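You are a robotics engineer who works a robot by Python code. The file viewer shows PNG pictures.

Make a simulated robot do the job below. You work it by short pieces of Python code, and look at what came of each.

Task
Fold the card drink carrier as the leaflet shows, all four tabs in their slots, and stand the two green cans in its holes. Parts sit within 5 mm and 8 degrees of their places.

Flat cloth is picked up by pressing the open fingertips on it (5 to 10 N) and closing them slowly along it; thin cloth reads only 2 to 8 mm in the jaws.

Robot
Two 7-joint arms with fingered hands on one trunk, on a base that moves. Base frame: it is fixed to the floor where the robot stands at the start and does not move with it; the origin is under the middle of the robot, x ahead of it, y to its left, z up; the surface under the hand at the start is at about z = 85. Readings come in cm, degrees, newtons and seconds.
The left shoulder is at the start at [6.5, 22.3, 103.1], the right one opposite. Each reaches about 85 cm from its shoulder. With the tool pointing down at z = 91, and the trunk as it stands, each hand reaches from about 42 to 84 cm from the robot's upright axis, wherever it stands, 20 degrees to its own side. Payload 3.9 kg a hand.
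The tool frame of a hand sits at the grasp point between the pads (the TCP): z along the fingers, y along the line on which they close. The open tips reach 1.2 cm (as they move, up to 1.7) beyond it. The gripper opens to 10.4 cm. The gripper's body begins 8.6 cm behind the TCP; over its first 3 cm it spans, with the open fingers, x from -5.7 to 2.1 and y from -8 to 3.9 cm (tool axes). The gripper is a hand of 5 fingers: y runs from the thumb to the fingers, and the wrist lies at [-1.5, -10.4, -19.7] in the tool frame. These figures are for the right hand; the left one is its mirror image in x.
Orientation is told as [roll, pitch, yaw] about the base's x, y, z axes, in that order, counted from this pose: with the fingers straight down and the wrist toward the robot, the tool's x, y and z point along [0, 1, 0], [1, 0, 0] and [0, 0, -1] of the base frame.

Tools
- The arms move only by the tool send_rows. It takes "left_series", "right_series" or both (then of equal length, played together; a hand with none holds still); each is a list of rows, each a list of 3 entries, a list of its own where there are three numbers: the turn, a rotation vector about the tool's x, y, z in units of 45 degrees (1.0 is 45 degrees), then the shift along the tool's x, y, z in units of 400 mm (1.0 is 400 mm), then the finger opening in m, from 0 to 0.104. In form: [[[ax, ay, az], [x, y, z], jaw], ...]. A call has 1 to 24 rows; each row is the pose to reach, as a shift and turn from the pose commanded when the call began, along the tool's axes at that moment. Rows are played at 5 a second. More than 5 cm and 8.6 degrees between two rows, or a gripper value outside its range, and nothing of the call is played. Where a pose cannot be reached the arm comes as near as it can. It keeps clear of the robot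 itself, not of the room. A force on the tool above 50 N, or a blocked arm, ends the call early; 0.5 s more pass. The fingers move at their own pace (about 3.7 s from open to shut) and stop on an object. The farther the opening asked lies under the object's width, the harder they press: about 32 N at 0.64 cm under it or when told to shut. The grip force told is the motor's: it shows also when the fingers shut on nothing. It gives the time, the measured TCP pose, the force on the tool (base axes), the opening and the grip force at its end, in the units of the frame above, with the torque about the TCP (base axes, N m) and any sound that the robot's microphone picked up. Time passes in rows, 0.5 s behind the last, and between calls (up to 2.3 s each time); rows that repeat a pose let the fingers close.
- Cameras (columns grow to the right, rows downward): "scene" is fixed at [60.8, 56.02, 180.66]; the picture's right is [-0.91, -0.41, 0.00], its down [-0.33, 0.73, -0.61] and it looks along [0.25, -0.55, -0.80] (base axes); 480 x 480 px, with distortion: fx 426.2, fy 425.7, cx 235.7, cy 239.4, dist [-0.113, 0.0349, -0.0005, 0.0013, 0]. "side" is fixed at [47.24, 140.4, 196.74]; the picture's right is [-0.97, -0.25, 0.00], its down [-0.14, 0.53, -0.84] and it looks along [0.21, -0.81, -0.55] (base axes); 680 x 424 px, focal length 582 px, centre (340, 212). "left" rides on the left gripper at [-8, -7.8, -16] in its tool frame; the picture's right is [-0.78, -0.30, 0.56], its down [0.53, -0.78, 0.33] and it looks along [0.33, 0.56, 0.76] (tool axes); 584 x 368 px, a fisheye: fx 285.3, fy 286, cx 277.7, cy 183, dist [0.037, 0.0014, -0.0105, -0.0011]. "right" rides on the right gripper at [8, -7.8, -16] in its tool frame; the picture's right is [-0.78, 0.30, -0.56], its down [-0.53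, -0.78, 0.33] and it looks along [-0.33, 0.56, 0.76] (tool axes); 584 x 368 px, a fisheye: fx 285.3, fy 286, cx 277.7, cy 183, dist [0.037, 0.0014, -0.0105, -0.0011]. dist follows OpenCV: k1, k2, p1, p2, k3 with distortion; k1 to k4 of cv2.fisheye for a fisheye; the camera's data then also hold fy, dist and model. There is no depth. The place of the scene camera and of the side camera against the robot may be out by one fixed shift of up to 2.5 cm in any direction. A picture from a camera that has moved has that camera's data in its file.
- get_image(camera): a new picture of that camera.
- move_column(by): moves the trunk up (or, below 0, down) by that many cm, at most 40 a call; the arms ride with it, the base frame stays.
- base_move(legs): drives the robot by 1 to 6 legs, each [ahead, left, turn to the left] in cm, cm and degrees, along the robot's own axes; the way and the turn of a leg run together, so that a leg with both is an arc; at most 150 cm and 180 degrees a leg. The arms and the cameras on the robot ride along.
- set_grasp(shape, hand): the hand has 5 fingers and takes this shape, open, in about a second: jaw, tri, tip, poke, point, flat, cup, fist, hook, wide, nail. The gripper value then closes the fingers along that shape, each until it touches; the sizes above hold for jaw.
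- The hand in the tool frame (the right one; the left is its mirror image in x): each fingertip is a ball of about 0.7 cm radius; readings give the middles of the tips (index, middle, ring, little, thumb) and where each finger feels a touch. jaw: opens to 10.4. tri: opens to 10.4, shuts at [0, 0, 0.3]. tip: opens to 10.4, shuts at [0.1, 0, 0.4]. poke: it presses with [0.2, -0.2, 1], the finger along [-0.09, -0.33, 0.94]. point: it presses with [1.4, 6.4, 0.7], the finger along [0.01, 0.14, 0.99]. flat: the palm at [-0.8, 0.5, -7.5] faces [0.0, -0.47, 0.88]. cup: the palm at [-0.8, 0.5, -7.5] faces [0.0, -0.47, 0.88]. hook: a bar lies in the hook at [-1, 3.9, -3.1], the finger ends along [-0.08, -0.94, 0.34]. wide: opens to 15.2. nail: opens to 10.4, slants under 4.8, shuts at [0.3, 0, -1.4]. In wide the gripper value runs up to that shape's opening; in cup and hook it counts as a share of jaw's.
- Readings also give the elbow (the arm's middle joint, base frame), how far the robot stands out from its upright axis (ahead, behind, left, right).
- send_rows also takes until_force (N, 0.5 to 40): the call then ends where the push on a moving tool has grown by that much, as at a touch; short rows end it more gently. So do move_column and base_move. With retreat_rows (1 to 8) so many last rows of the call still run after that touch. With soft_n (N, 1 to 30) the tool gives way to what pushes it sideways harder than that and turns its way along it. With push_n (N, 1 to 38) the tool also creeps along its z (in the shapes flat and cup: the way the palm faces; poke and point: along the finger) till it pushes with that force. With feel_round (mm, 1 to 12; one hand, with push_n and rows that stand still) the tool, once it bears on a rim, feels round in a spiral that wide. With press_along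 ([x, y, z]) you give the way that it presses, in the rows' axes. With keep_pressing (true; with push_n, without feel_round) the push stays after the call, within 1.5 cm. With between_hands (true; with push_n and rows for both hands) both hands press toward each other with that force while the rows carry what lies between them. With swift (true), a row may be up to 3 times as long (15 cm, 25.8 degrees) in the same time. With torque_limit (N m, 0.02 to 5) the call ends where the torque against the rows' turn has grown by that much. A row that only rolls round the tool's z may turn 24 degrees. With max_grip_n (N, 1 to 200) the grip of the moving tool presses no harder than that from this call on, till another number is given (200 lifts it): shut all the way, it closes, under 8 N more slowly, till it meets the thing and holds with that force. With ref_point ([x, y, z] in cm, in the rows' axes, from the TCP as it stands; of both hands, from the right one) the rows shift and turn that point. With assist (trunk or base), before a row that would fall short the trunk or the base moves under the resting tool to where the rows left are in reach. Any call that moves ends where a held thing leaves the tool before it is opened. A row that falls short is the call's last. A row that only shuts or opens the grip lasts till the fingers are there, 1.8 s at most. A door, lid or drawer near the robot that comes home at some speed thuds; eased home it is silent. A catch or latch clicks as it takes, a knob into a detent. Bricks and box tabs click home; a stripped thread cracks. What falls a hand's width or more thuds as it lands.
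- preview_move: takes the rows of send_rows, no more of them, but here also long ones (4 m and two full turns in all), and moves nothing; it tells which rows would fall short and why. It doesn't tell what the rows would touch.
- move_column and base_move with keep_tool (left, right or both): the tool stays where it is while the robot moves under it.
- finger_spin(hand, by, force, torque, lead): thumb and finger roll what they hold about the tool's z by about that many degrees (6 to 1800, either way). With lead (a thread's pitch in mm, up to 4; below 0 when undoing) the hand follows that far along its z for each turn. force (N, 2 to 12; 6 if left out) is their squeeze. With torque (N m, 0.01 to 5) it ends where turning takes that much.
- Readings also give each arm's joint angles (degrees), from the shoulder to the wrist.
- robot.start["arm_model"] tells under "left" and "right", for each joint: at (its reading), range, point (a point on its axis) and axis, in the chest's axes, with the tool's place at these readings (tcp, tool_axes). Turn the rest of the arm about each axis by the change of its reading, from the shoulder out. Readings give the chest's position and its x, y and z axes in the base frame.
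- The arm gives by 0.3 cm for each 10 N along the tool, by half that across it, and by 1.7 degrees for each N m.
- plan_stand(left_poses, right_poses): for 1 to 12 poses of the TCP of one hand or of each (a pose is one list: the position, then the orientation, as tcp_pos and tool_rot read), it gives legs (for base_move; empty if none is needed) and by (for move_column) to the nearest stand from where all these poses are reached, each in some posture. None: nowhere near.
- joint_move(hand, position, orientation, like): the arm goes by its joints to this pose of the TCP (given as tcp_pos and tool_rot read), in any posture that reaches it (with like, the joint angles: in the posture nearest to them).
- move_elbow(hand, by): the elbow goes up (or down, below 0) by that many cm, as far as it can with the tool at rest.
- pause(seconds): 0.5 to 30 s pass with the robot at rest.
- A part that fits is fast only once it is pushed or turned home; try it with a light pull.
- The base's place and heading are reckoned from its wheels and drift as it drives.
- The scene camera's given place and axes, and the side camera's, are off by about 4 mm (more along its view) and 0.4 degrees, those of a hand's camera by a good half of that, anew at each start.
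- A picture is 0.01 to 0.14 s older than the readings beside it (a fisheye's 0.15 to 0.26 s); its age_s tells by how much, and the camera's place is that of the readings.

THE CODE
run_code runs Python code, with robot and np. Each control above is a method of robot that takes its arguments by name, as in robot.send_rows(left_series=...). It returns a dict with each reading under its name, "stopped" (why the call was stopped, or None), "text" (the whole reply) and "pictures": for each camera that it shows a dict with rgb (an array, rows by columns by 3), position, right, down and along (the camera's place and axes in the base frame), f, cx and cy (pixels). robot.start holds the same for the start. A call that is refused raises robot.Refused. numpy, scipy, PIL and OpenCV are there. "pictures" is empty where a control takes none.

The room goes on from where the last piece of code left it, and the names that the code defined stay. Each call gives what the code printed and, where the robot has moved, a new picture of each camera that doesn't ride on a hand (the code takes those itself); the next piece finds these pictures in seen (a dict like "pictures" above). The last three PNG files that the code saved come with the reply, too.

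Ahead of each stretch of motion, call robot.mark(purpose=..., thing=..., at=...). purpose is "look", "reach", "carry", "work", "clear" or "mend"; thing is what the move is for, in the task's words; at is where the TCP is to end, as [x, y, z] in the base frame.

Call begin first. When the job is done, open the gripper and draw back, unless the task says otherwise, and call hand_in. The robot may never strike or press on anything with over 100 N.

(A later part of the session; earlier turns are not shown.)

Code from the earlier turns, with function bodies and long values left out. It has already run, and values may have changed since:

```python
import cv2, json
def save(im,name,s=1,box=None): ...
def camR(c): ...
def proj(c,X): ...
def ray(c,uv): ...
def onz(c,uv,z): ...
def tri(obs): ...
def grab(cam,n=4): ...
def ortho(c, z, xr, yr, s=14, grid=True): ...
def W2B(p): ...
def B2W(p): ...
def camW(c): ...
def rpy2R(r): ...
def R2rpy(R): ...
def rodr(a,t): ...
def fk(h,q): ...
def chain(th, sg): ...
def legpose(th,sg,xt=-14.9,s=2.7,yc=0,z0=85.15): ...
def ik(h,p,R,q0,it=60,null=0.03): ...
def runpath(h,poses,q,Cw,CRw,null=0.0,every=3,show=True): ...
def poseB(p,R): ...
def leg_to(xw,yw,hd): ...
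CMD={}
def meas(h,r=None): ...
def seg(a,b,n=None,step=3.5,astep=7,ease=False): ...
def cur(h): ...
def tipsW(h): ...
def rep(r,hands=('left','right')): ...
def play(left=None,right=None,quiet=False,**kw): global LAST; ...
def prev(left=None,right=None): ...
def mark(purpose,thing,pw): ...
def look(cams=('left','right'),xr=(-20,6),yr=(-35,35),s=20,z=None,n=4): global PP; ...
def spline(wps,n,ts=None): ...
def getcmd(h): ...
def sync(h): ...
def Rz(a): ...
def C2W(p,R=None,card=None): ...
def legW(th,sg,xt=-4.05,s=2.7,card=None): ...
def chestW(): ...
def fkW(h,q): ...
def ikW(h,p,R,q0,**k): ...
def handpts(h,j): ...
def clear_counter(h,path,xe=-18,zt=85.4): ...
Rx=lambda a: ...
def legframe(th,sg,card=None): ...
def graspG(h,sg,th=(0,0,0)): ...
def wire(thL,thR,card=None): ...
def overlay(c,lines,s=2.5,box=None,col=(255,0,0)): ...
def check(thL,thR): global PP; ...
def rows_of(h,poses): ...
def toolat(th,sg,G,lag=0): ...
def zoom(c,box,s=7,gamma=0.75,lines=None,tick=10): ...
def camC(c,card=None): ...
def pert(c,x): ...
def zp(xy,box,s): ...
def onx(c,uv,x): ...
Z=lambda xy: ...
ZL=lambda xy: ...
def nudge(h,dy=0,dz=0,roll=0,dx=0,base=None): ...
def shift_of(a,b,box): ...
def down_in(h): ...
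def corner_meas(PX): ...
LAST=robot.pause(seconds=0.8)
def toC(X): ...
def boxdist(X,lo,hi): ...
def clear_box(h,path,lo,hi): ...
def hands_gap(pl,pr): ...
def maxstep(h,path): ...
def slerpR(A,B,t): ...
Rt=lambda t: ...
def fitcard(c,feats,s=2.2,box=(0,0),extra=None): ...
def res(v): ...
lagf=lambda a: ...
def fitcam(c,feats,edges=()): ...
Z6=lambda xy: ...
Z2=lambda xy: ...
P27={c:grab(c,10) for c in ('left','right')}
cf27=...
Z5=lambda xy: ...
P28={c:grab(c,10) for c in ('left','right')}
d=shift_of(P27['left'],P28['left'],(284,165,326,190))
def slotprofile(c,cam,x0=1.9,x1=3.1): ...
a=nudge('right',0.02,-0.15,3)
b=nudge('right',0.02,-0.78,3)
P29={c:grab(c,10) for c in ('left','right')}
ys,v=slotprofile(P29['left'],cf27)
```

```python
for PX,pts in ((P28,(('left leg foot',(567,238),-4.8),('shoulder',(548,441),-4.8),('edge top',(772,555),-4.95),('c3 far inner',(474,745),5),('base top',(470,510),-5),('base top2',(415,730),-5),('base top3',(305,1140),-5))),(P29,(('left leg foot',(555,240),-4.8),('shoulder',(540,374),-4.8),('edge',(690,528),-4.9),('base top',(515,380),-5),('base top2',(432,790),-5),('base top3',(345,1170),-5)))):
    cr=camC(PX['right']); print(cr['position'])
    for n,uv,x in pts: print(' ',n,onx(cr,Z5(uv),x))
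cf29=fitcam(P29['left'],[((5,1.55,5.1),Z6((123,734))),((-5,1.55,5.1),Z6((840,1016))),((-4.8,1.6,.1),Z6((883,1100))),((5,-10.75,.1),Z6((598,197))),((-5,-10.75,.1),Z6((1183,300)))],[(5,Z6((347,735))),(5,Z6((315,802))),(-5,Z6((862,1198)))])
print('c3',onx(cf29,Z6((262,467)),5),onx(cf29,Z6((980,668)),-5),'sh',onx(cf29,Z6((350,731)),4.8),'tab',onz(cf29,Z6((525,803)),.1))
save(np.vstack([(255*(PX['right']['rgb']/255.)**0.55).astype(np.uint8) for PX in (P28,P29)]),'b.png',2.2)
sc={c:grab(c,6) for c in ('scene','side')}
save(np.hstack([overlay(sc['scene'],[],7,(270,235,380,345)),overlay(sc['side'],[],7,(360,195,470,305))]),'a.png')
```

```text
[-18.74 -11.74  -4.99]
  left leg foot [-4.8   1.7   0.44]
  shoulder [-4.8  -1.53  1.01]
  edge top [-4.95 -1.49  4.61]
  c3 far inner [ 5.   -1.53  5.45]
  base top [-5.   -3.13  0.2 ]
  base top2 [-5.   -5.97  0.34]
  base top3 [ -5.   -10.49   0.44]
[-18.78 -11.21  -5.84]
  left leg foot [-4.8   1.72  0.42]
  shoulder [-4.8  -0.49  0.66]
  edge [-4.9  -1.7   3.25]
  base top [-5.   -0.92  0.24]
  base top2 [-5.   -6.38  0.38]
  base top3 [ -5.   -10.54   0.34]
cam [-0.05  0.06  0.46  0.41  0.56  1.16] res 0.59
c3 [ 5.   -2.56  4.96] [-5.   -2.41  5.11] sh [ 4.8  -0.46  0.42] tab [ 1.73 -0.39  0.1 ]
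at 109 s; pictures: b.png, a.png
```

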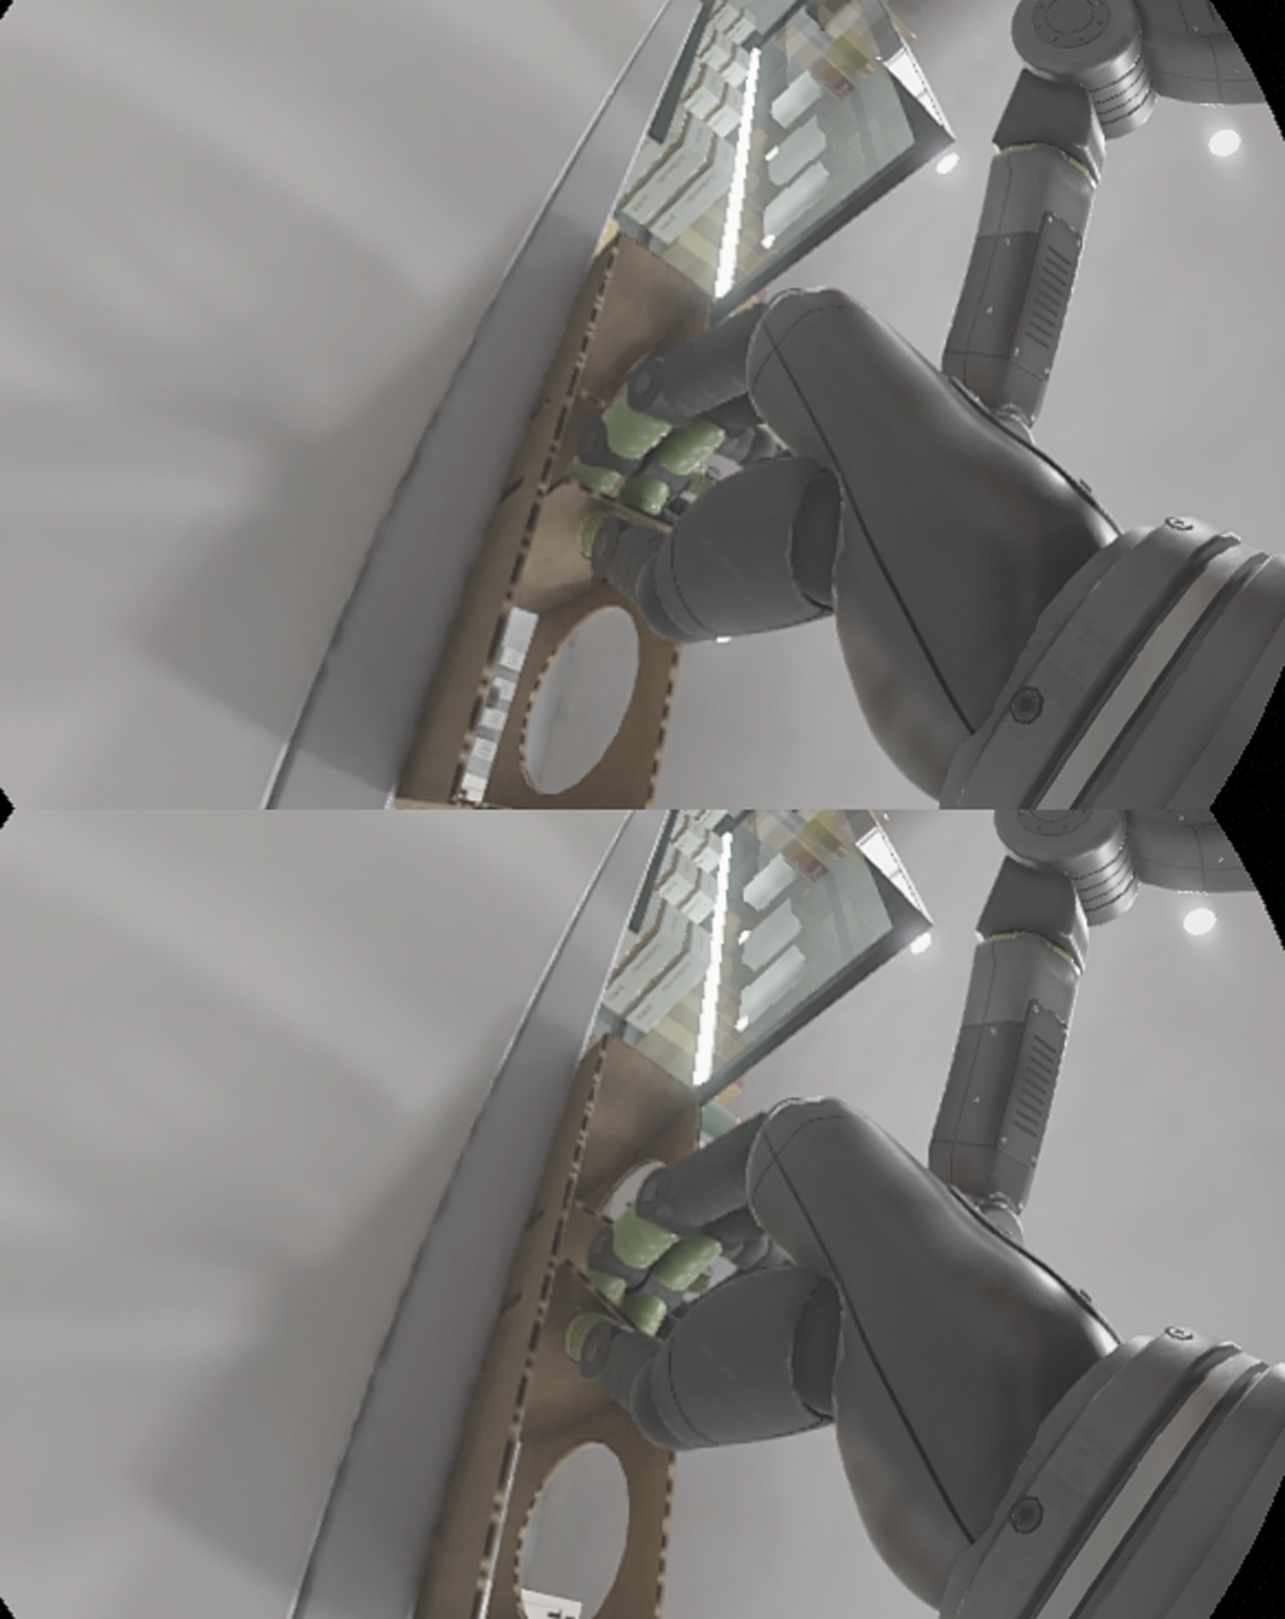

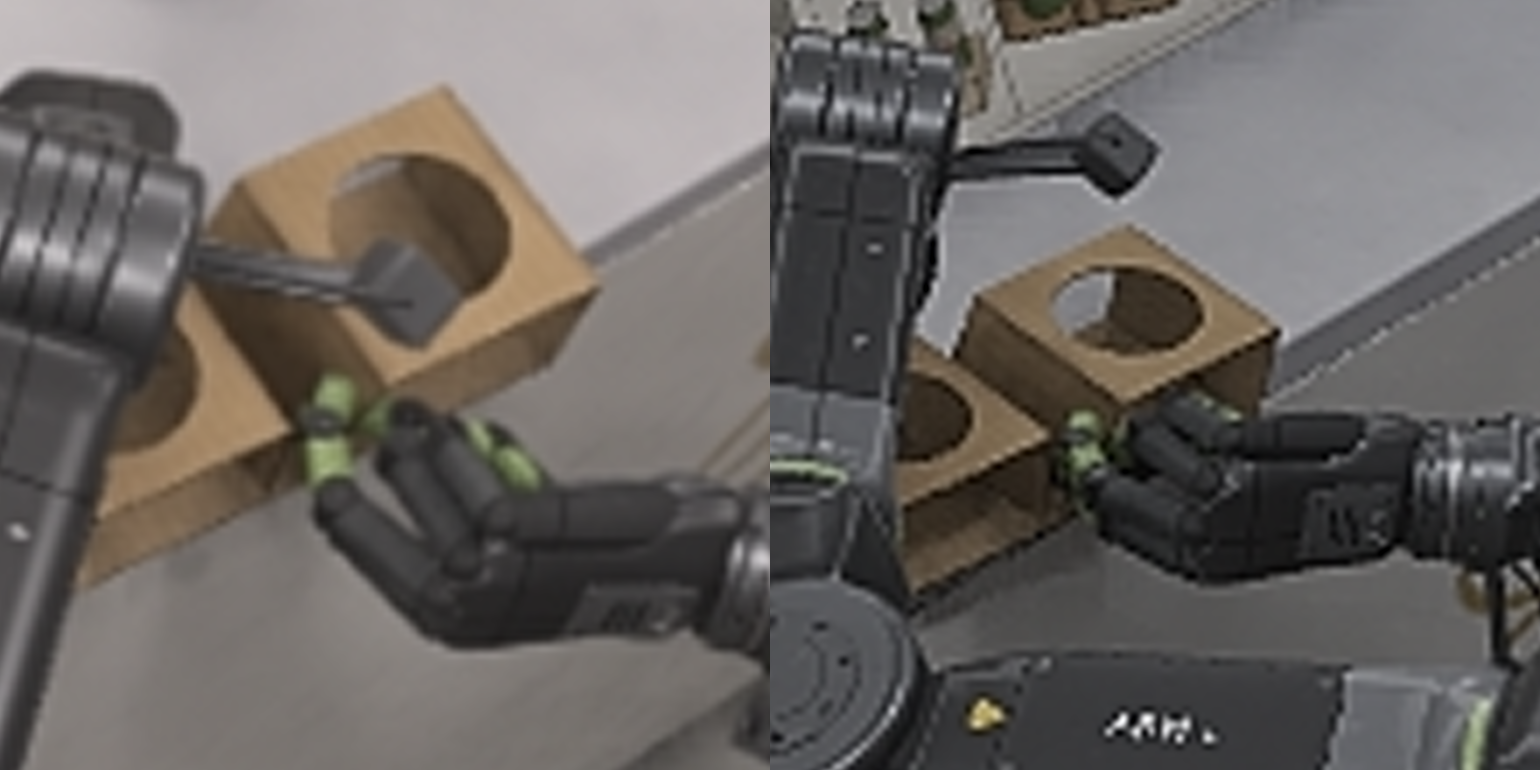

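```python
mark('mend','right tabs into their slots',CMD['right'][0]+[0,0,0.4])
z0=CMD['right'][0][2]; c=cur('right')
a=nudge('right',0,88.1-z0,-2); b=nudge('right',-0.05,88.35-z0,-20); d_=nudge('right',-0.02,88.05-z0,-6.5)
path=seg(c,a,n=2)+seg(a,b,n=5)+seg(b,d_,n=5)
play(right=path); print(LAST['right_fingertips'])
def gap_look():
    PX={c:grab(c,10) for c in ('left','right')}
    save(zoom(PX['left'],(270,50,480,250),6,0.6),'c.png')
    save(zoom(PX['right'],(190,150,330,300),6,0.45),'a.png')
    ys,v=slotprofile(PX['left'],cf27); print(np.c_[ys,v[:,2].round(0),(v[:,0]-v[:,2]).round(0)].T)
    return PX
P30=gap_look()
```

```text
t 112.3 stopped: None
left pW [-8.33  5.04 91.42] rpyW [  0.   -0.8 -42. ] dcmd [ 0.   -0.09  0.52] drot [-0.5 -0.6 -0.2] F [-0.54 -1.7   6.5 ] M [-0.06 -0.15 -0.04] open 3.5 grip 0.1 q [75.1, 26.7, -66.3, 83.1, 65.6, -64.9, 9.1]
right pW [-15.08  -1.87  88.11] rpyW [-87.4   2.1  94.7] dcmd [-0.05  0.09  0.06] drot [-0.3  0.1  0. ] F [-0.62  0.55  0.7 ] M [ 0.01 -0.01  0.02] open 0.39 grip 28.2 q [55.9, 39.3, -89.5, 110.9, -46.4, -34.4, 14.3]
  > left_still pressing with: 7
  > left_touch: [-, [1.24, 2.21, 1.21], -, -, -]
  > right_touch: [[0.79, 0.51, 0.31], [-1.01, 0.17, 0.19], -, -, [-0.02, 0.1, 0.19]]
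  > right joints allow a turn about the tool's z of: [180.0, -180.0]
[[0.84, 0.93, 0.28], [-1.09, 0.72, 0.11], [-2.53, -0.4, -6.48], [-3.69, -0.48, -7.12], [0.15, -0.24, 0.09]]
[[-2.3  -2.25 -2.2  -2.15 -2.1  -2.05 -2.   -1.95 -1.9  -1.85 -1.8  -1.75 -1.7  -1.65 -1.6  -1.55 -1.5  -1.45 -1.4  -1.35 -1.3  -1.25 -1.2  -1.15 -1.1  -1.05
  -1.  ]
 [36.   36.   35.   35.   34.   34.   34.   33.   33.   33.   32.   31.   31.   31.   31.   31.   31.   30.   30.   30.   30.   29.   29.   31.   35.   41.
  45.  ]
 [24.   23.   23.   23.   23.   22.   22.   21.   21.   21.   20.   20.   20.   20.   19.   19.   19.   19.   19.   18.   18.   18.   18.   18.   19.   20.
  20.  ]]
at 112 s; pictures: scene, side, c.png, a.png
```

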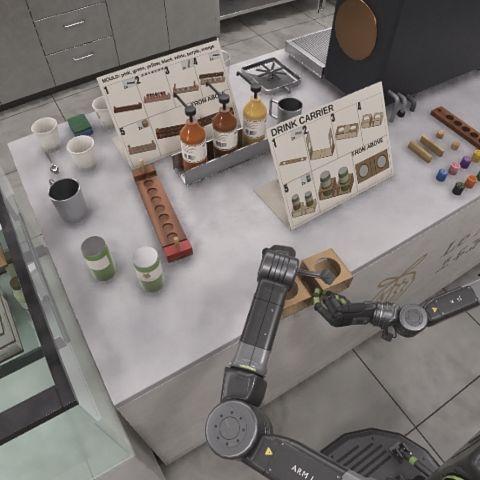

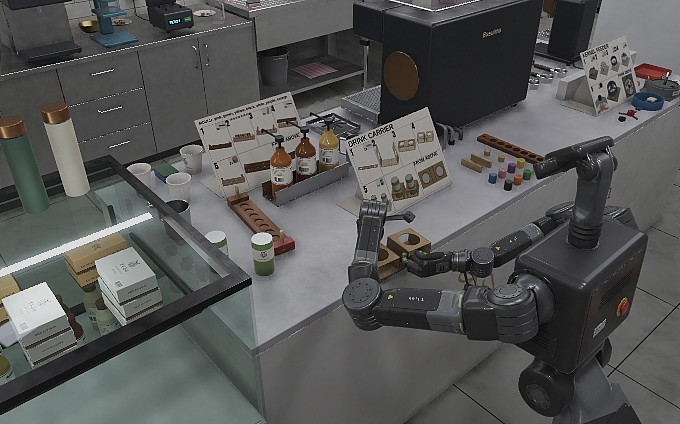

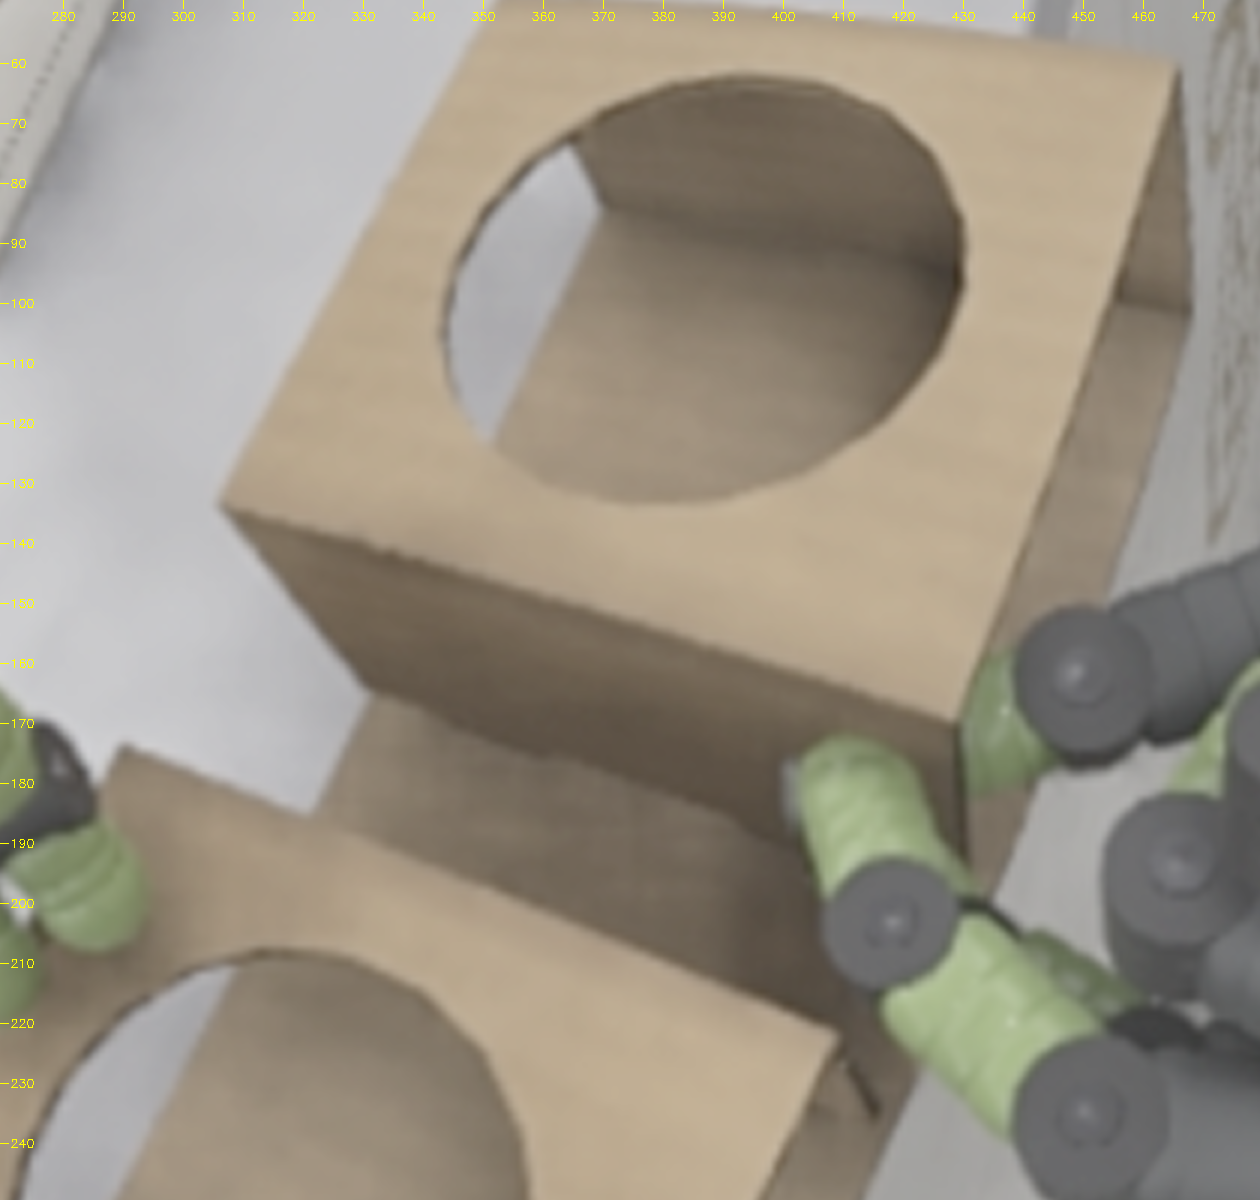

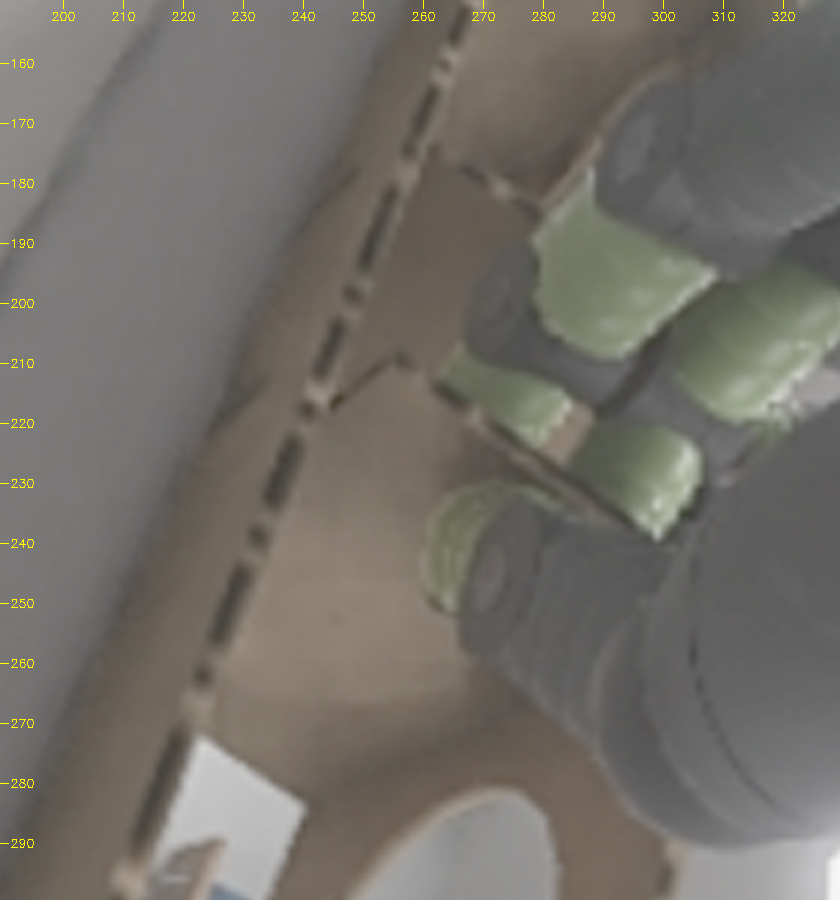

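```python
play(right=seg(cur('right'),nudge('right',-0.04,-0.05,-6.5),n=4)); print(LAST['right_fingertips'])
P31=gap_look()
for PX in (P28,P30,P31): print(shift_of(P27['left'],PX['left'],(284,168,326,190)))
```

```text
t 113.5 stopped: None
left pW [-8.29  5.03 91.3 ] rpyW [ -0.   -0.7 -42. ] dcmd [ 0.04 -0.09  0.4 ] drot [-0.5 -0.5 -0.2] F [-0.25  0.55  7.  ] M [-0.1  -0.08  0.01] open 3.45 grip 0.1 q [75.2, 26.8, -66.3, 83.1, 65.7, -65.0, 9.1]
right pW [-15.17  -2.    88.03] rpyW [-86.4   8.   94.7] dcmd [-0.14 -0.    0.03] drot [ 0.2  0.1 -0.1] F [-0.51 -1.56 -0.1 ] M [ 0.08 -0.07 -0.02] open 0.31 grip 28.2 q [62.0, 39.1, -94.9, 112.5, -36.9, -37.2, 6.4]
  > left_still pressing with: 7
  > left_touch: [[-1.13, 2.46, 1.19], [1.26, 2.24, 1.19], -, -, -]
  > right_touch: [[0.85, 0.54, 0.3], [-0.64, 0.24, 0.22], -, -, [0.02, 0.1, 0.18]]
  > right joints allow a turn about the tool's z of: [190.0, -180.0]
[[0.84, 0.93, 0.28], [-0.76, 0.72, 0.24], [-2.53, -0.4, -6.48], [-3.69, -0.48, -7.12], [0.06, -0.34, 0.08]]
[[-2.3  -2.25 -2.2  -2.15 -2.1  -2.05 -2.   -1.95 -1.9  -1.85 -1.8  -1.75 -1.7  -1.65 -1.6  -1.55 -1.5  -1.45 -1.4  -1.35 -1.3  -1.25 -1.2  -1.15 -1.1  -1.05
  -1.  ]
 [31.   31.   31.   30.   30.   29.   29.   29.   29.   29.   29.   29.   30.   30.   32.   34.   35.   37.   39.   41.   43.   45.   45.   45.   45.   45.
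  45.  ]
 [21.   20.   20.   20.   19.   19.   19.   18.   18.   18.   17.   16.   15.   13.   11.    8.    6.    6.    7.    9.   13.   16.   19.   20.   21.   22.
  22.  ]]
[-0.06  0.4 ]
[-0.91  1.83]
[-0.55  0.82]
at 114 s; pictures: scene, side, c.png, a.png
```

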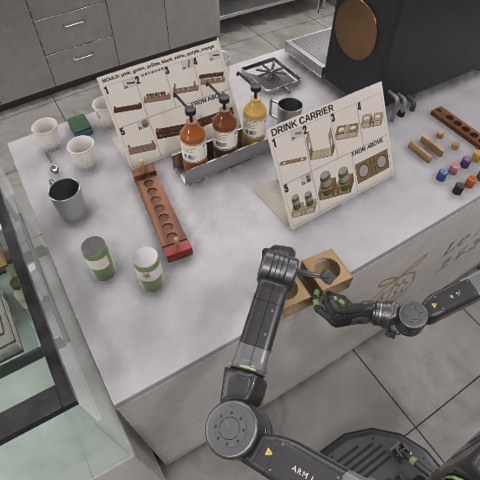

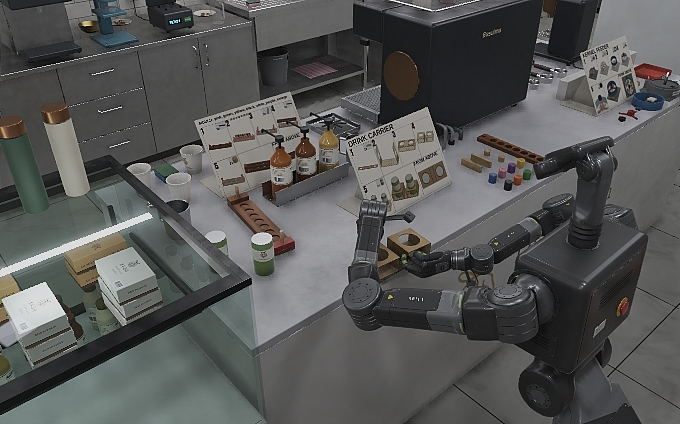

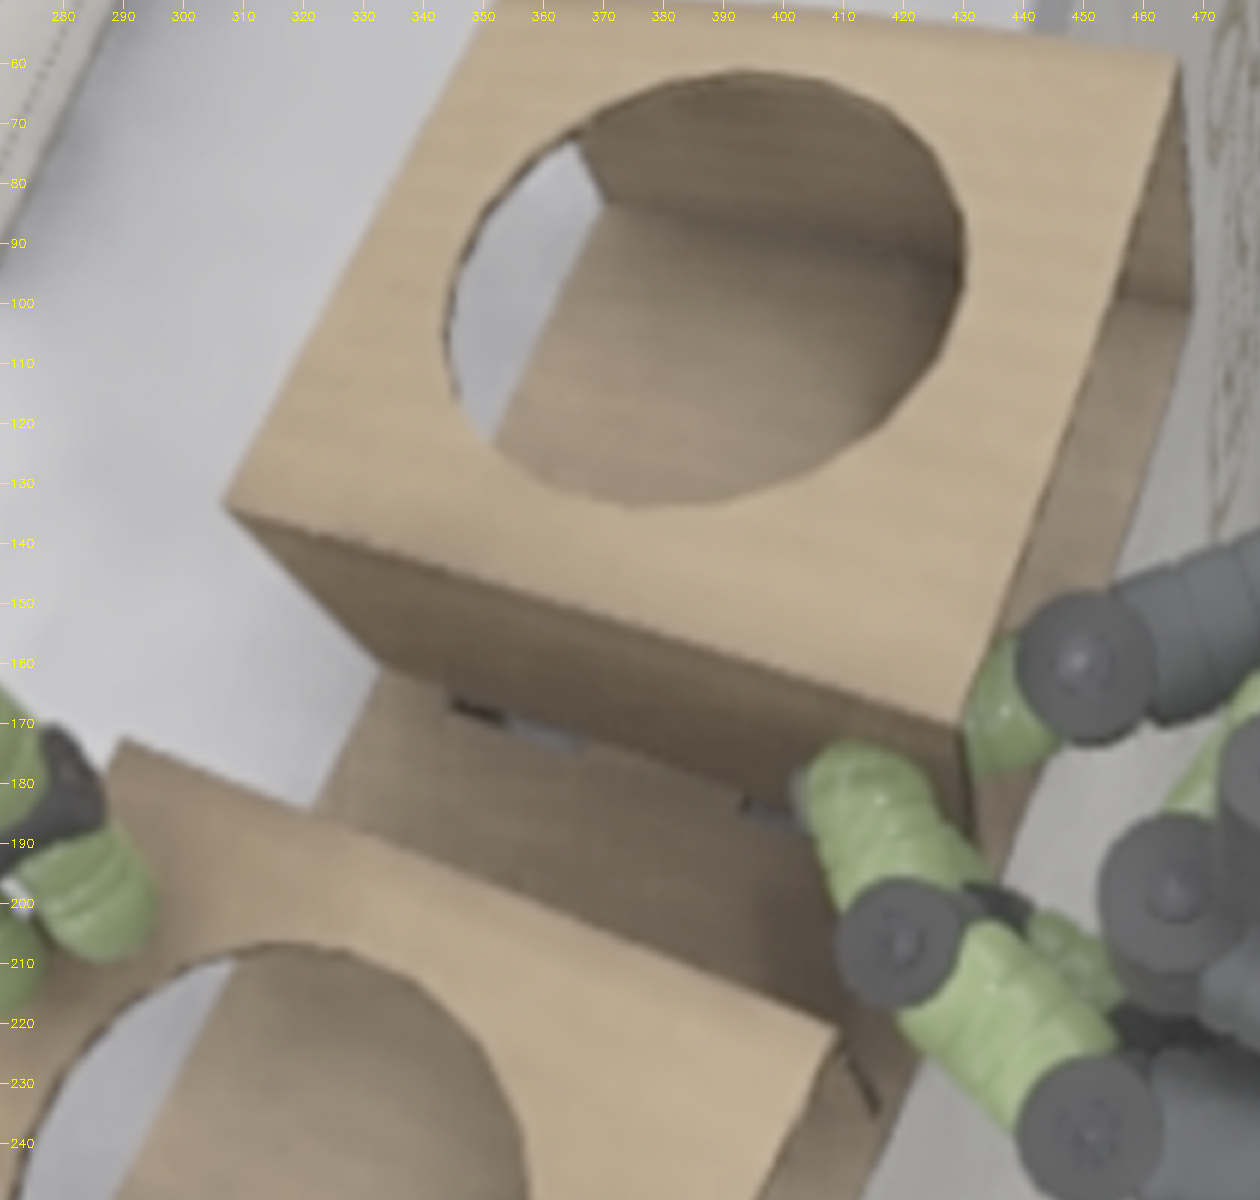

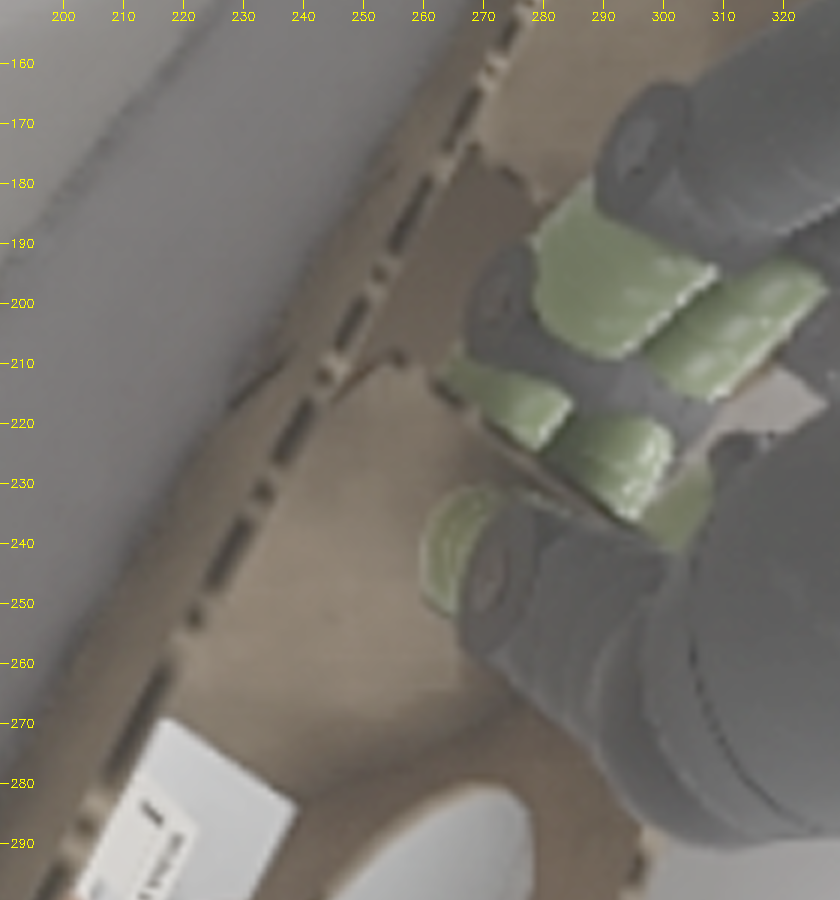

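```python
mark('work','right tabs into their slots',CMD['right'][0]+[0,0,-0.6])
a=nudge('right',0.05,-0.2); b=nudge('right',0.05,-0.8)
play(right=seg(cur('right'),a,n=2)+seg(a,b,n=8),until_force=3); print(LAST['right_fingertips'])
P32=gap_look(); print(shift_of(P27['left'],P32['left'],(284,168,326,190)))
```

```text
t 115.2 stopped: stopped in row 6 (right hand): the force on the tool changed by as much as was asked; the commanded pose now lies on the row's line, as far along as the tool got
left pW [-8.27  5.01 91.31] rpyW [  0.1  -0.7 -42. ] dcmd [ 0.07 -0.11  0.41] drot [-0.4 -0.6 -0.2] F [ 0.15 -0.75  7.  ] M [-0.05 -0.17 -0.05] open 3.52 grip 0.1 q [75.2, 26.7, -66.3, 83.1, 65.6, -65.0, 9.1]
right pW [-15.13  -2.1   87.89] rpyW [-86.3   8.   94.7] dcmd [-0.1  -0.17 -0.03] drot [ 0.2  0.2 -0.1] F [-1.25  0.6   0.2 ] M [ 0.07 -0.05  0.02] open 0.34 grip 27.4 q [61.7, 39.1, -94.7, 112.3, -37.2, -37.0, 6.5]
  > left_still pressing with: 7
  > left_touch: [[-1.29, 2.71, 1.21], [1.3, 2.32, 1.25], -, -, -]
  > right_touch: [[0.78, 0.52, 0.34], [-0.82, 0.23, 0.28], -, -, [0.0, 0.04, 0.23]]
  > right joints allow a turn about the tool's z of: [180.0, -180.0]
  > stopped in row 6 (right hand): the force on the tool changed by as much as was asked; the commanded pose now lies on the row's line, as far along as the tool got
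[[0.84, 0.93, 0.28], [-0.95, 0.68, 0.38], [-2.53, -0.4, -6.48], [-3.69, -0.48, -7.12], [0.06, -0.34, 0.08]]
[[-2.3  -2.25 -2.2  -2.15 -2.1  -2.05 -2.   -1.95 -1.9  -1.85 -1.8  -1.75 -1.7  -1.65 -1.6  -1.55 -1.5  -1.45 -1.4  -1.35 -1.3  -1.25 -1.2  -1.15 -1.1  -1.05
  -1.  ]
 [30.   30.   30.   30.   30.   29.   29.   29.   28.   28.   29.   29.   29.   30.   30.   29.   28.   29.   31.   34.   38.   42.   44.   44.   43.   42.
  42.  ]
 [20.   20.   19.   19.   18.   18.   18.   18.   17.   17.   17.   16.   15.   12.   10.    7.    5.    5.    6.    8.   11.   15.   17.   19.   21.   21.
  21.  ]]
[-0.72  1.21]
at 115 s; pictures: scene, side, c.png, a.png
```

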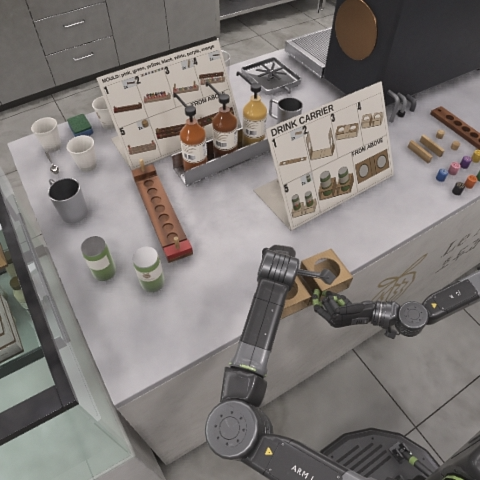

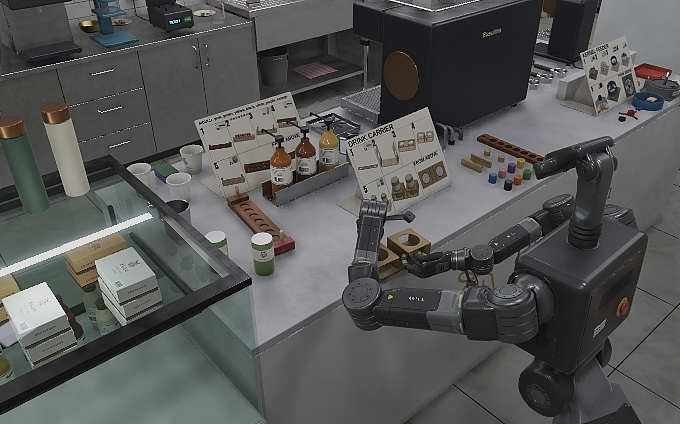

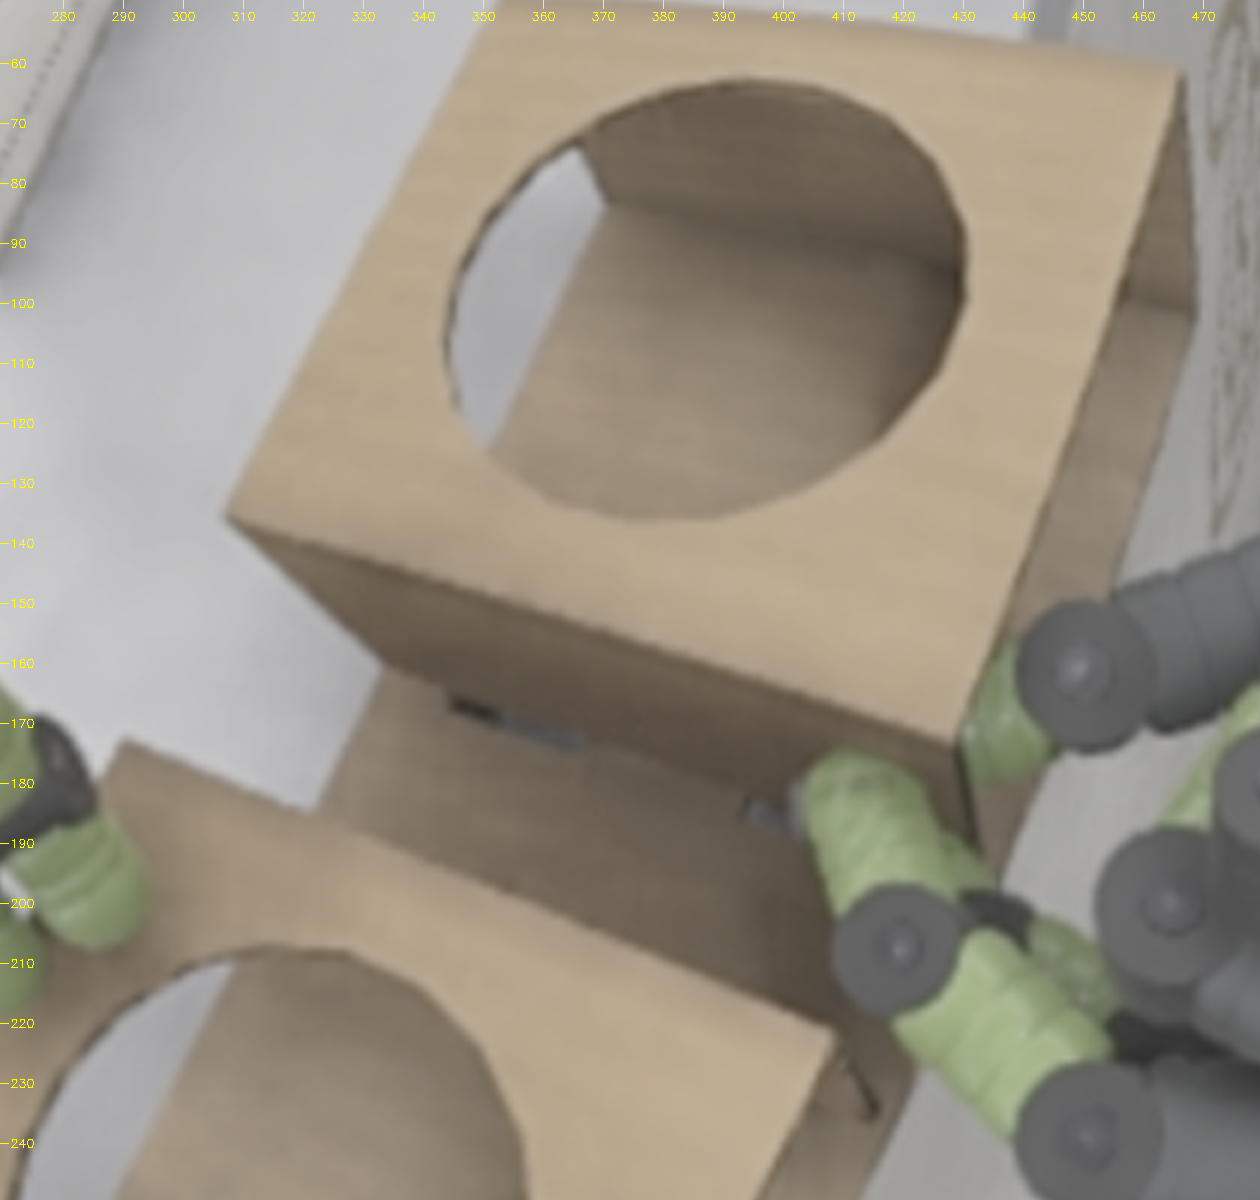

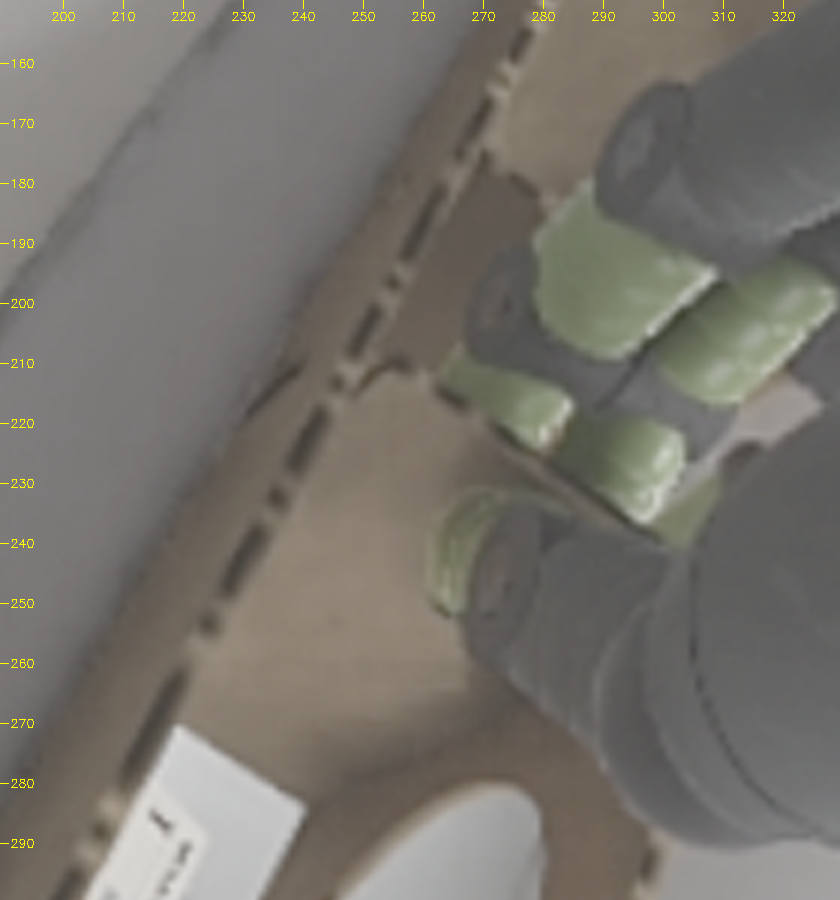

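```python
c=cur('right'); a=nudge('right',0,-0.13); t=nudge('right',0.1,-0.13,3.5)
play(right=[a]+seg(a,t,n=7)+[t],push_n=2,press_along=down_in('right')); print(LAST['right_fingertips'])
P33=gap_look(); print(shift_of(P27['left'],P33['left'],(284,168,326,190)))
```

```text
t 117.4 stopped: None
left pW [-8.23  4.95 91.37] rpyW [ -0.1  -0.7 -42. ] dcmd [ 0.1  -0.18  0.47] drot [-0.5 -0.5 -0.2] F [ 1.7 -0.9  4.9] M [-0.09 -0.16  0.  ] open 3.49 grip 0.0 q [75.2, 26.7, -66.3, 83.0, 65.6, -65.0, 9.2]
right pW [-15.1   -1.89  87.93] rpyW [-86.8   5.   94.5] dcmd [-0.05 -0.02  0.07] drot [-0.3  0.3 -0.2] F [-0.08 -0.78  0.3 ] M [ 0.04 -0.04 -0.05] open 0.34 grip 27.8 q [58.8, 39.1, -92.3, 111.7, -41.5, -36.1, 10.1]
  > left_still pressing with: 7
  > left_touch: [[-1.1, 2.54, 1.19], [1.31, 2.27, 1.15], -, -, -]
  > right_touch: [[0.83, 0.53, 0.31], [-0.73, 0.26, 0.22], -, -, [0.01, 0.11, 0.18]]
  > right joints allow a turn about the tool's z of: [180.0, -180.0]
[[0.86, 0.78, 0.29], [-0.95, 0.68, 0.38], [-2.53, -0.4, -6.48], [-3.69, -0.48, -7.12], [0.0, -0.36, 0.08]]
[[-2.3  -2.25 -2.2  -2.15 -2.1  -2.05 -2.   -1.95 -1.9  -1.85 -1.8  -1.75 -1.7  -1.65 -1.6  -1.55 -1.5  -1.45 -1.4  -1.35 -1.3  -1.25 -1.2  -1.15 -1.1  -1.05
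  -1.  ]
 [33.   33.   32.   32.   31.   31.   30.   30.   30.   30.   29.   29.   29.   29.   29.   30.   30.   30.   31.   32.   35.   38.   41.   43.   44.   44.
  43.  ]
 [22.   22.   21.   21.   20.   20.   19.   19.   19.   18.   18.   18.   18.   18.   17.   15.   14.   11.    9.    7.    6.    7.   10.   13.   16.   19.
  20.  ]]
[-0.03  2.38]
at 117 s; pictures: scene, side, c.png, a.png
```

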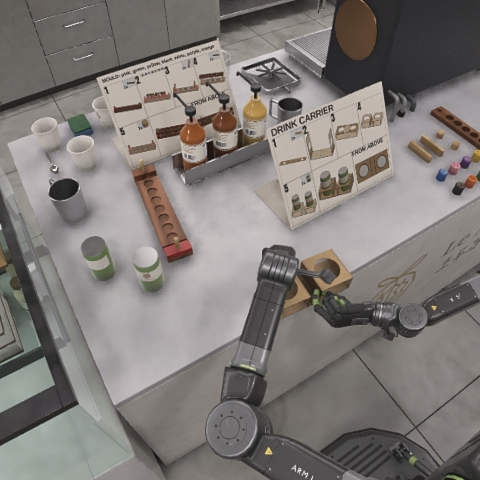

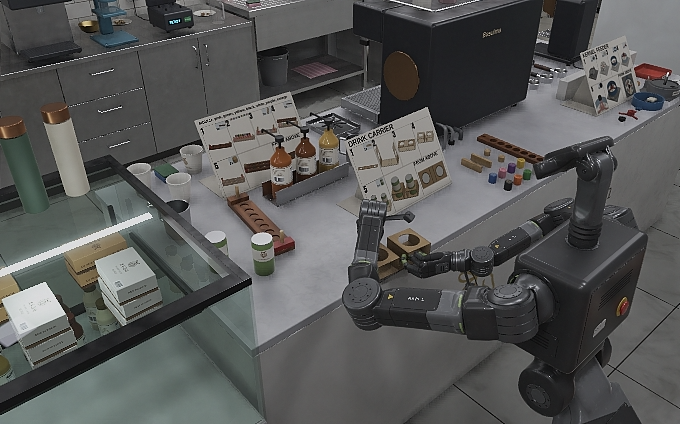

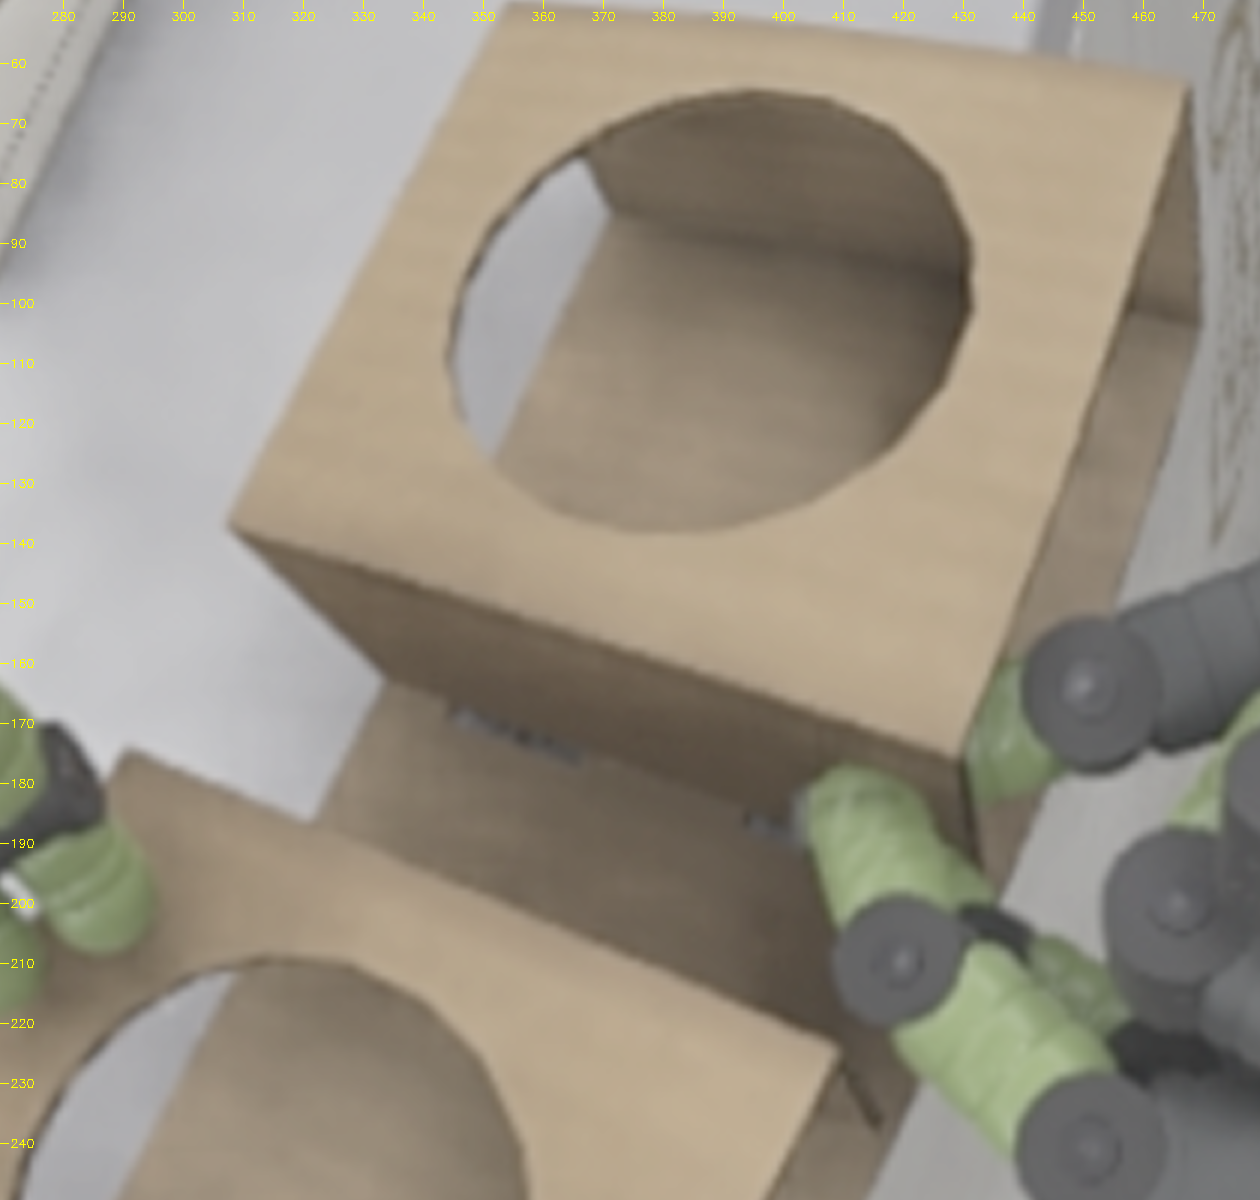

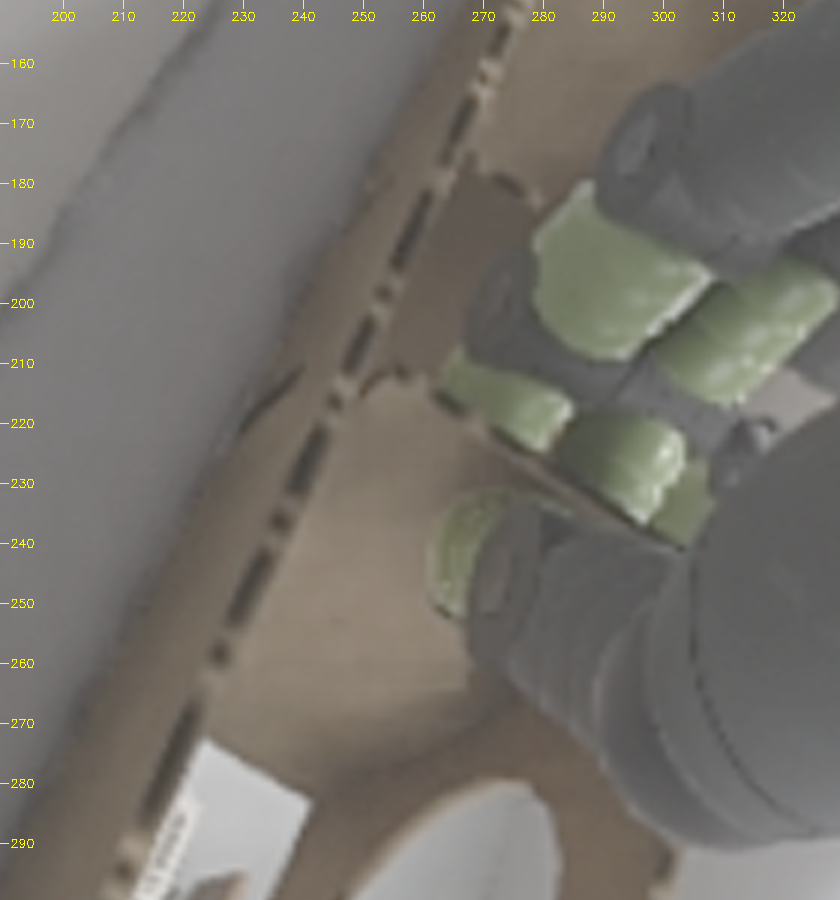

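```python
c=cur('right'); a=nudge('right',0,-0.08,0.6); t=nudge('right',-0.03,-0.08,5)
play(right=[a]+seg(a,t,n=7)+[t],push_n=2,press_along=down_in('right')); print(LAST['right_fingertips'])
P34=gap_look(); print(shift_of(P27['left'],P34['left'],(284,168,326,190)))
```

```text
t 119.8 stopped: None
left pW [-8.22  4.97 91.42] rpyW [  0.2  -0.8 -41.7] dcmd [ 0.12 -0.15  0.52] drot [-0.4 -0.7  0.1] F [1.63 0.26 7.6 ] M [-0.08 -0.18 -0.03] open 3.37 grip 0.1 q [75.2, 26.7, -66.3, 83.1, 65.4, -65.0, 9.2]
right pW [-14.97  -1.92  87.73] rpyW [-87.9  -0.2  94.5] dcmd [ 0.08 -0.06  0.1 ] drot [ 0.  -0.  -0.1] F [-0.14 -0.33  1.9 ] M [-0.   -0.01 -0.01] open 0.36 grip 28.3 q [53.3, 38.9, -87.8, 109.6, -51.3, -33.6, 18.5]
  > left_still pressing with: 7
  > left_touch: [[-1.18, 2.63, 1.19], [1.21, 2.28, 1.26], -, -, -]
  > right_touch: [[0.82, 0.37, 0.12], [-0.87, 0.43, 0.19], -, -, [-0.15, 0.11, 0.21]]
  > right joints allow a turn about the tool's z of: [180.0, -180.0]
  > heard: click, click
[[0.86, 0.78, 0.29], [-0.84, 0.8, 0.31], [-2.53, -0.4, -6.48], [-3.69, -0.48, -7.12], [-0.06, -0.42, 0.07]]
[[-2.3  -2.25 -2.2  -2.15 -2.1  -2.05 -2.   -1.95 -1.9  -1.85 -1.8  -1.75 -1.7  -1.65 -1.6  -1.55 -1.5  -1.45 -1.4  -1.35 -1.3  -1.25 -1.2  -1.15 -1.1  -1.05
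  -1.  ]
 [32.   32.   31.   31.   31.   30.   29.   29.   29.   29.   29.   29.   29.   29.   28.   28.   29.   29.   28.   26.   24.   27.   33.   39.   43.   43.
  43.  ]
 [22.   21.   21.   20.   20.   19.   19.   19.   19.   19.   18.   18.   18.   18.   17.   17.   16.   14.   13.   11.   11.   11.   13.   15.   17.   19.
  20.  ]]
[-0.95  2.47]
at 120 s; pictures: scene, side, c.png, a.png
```

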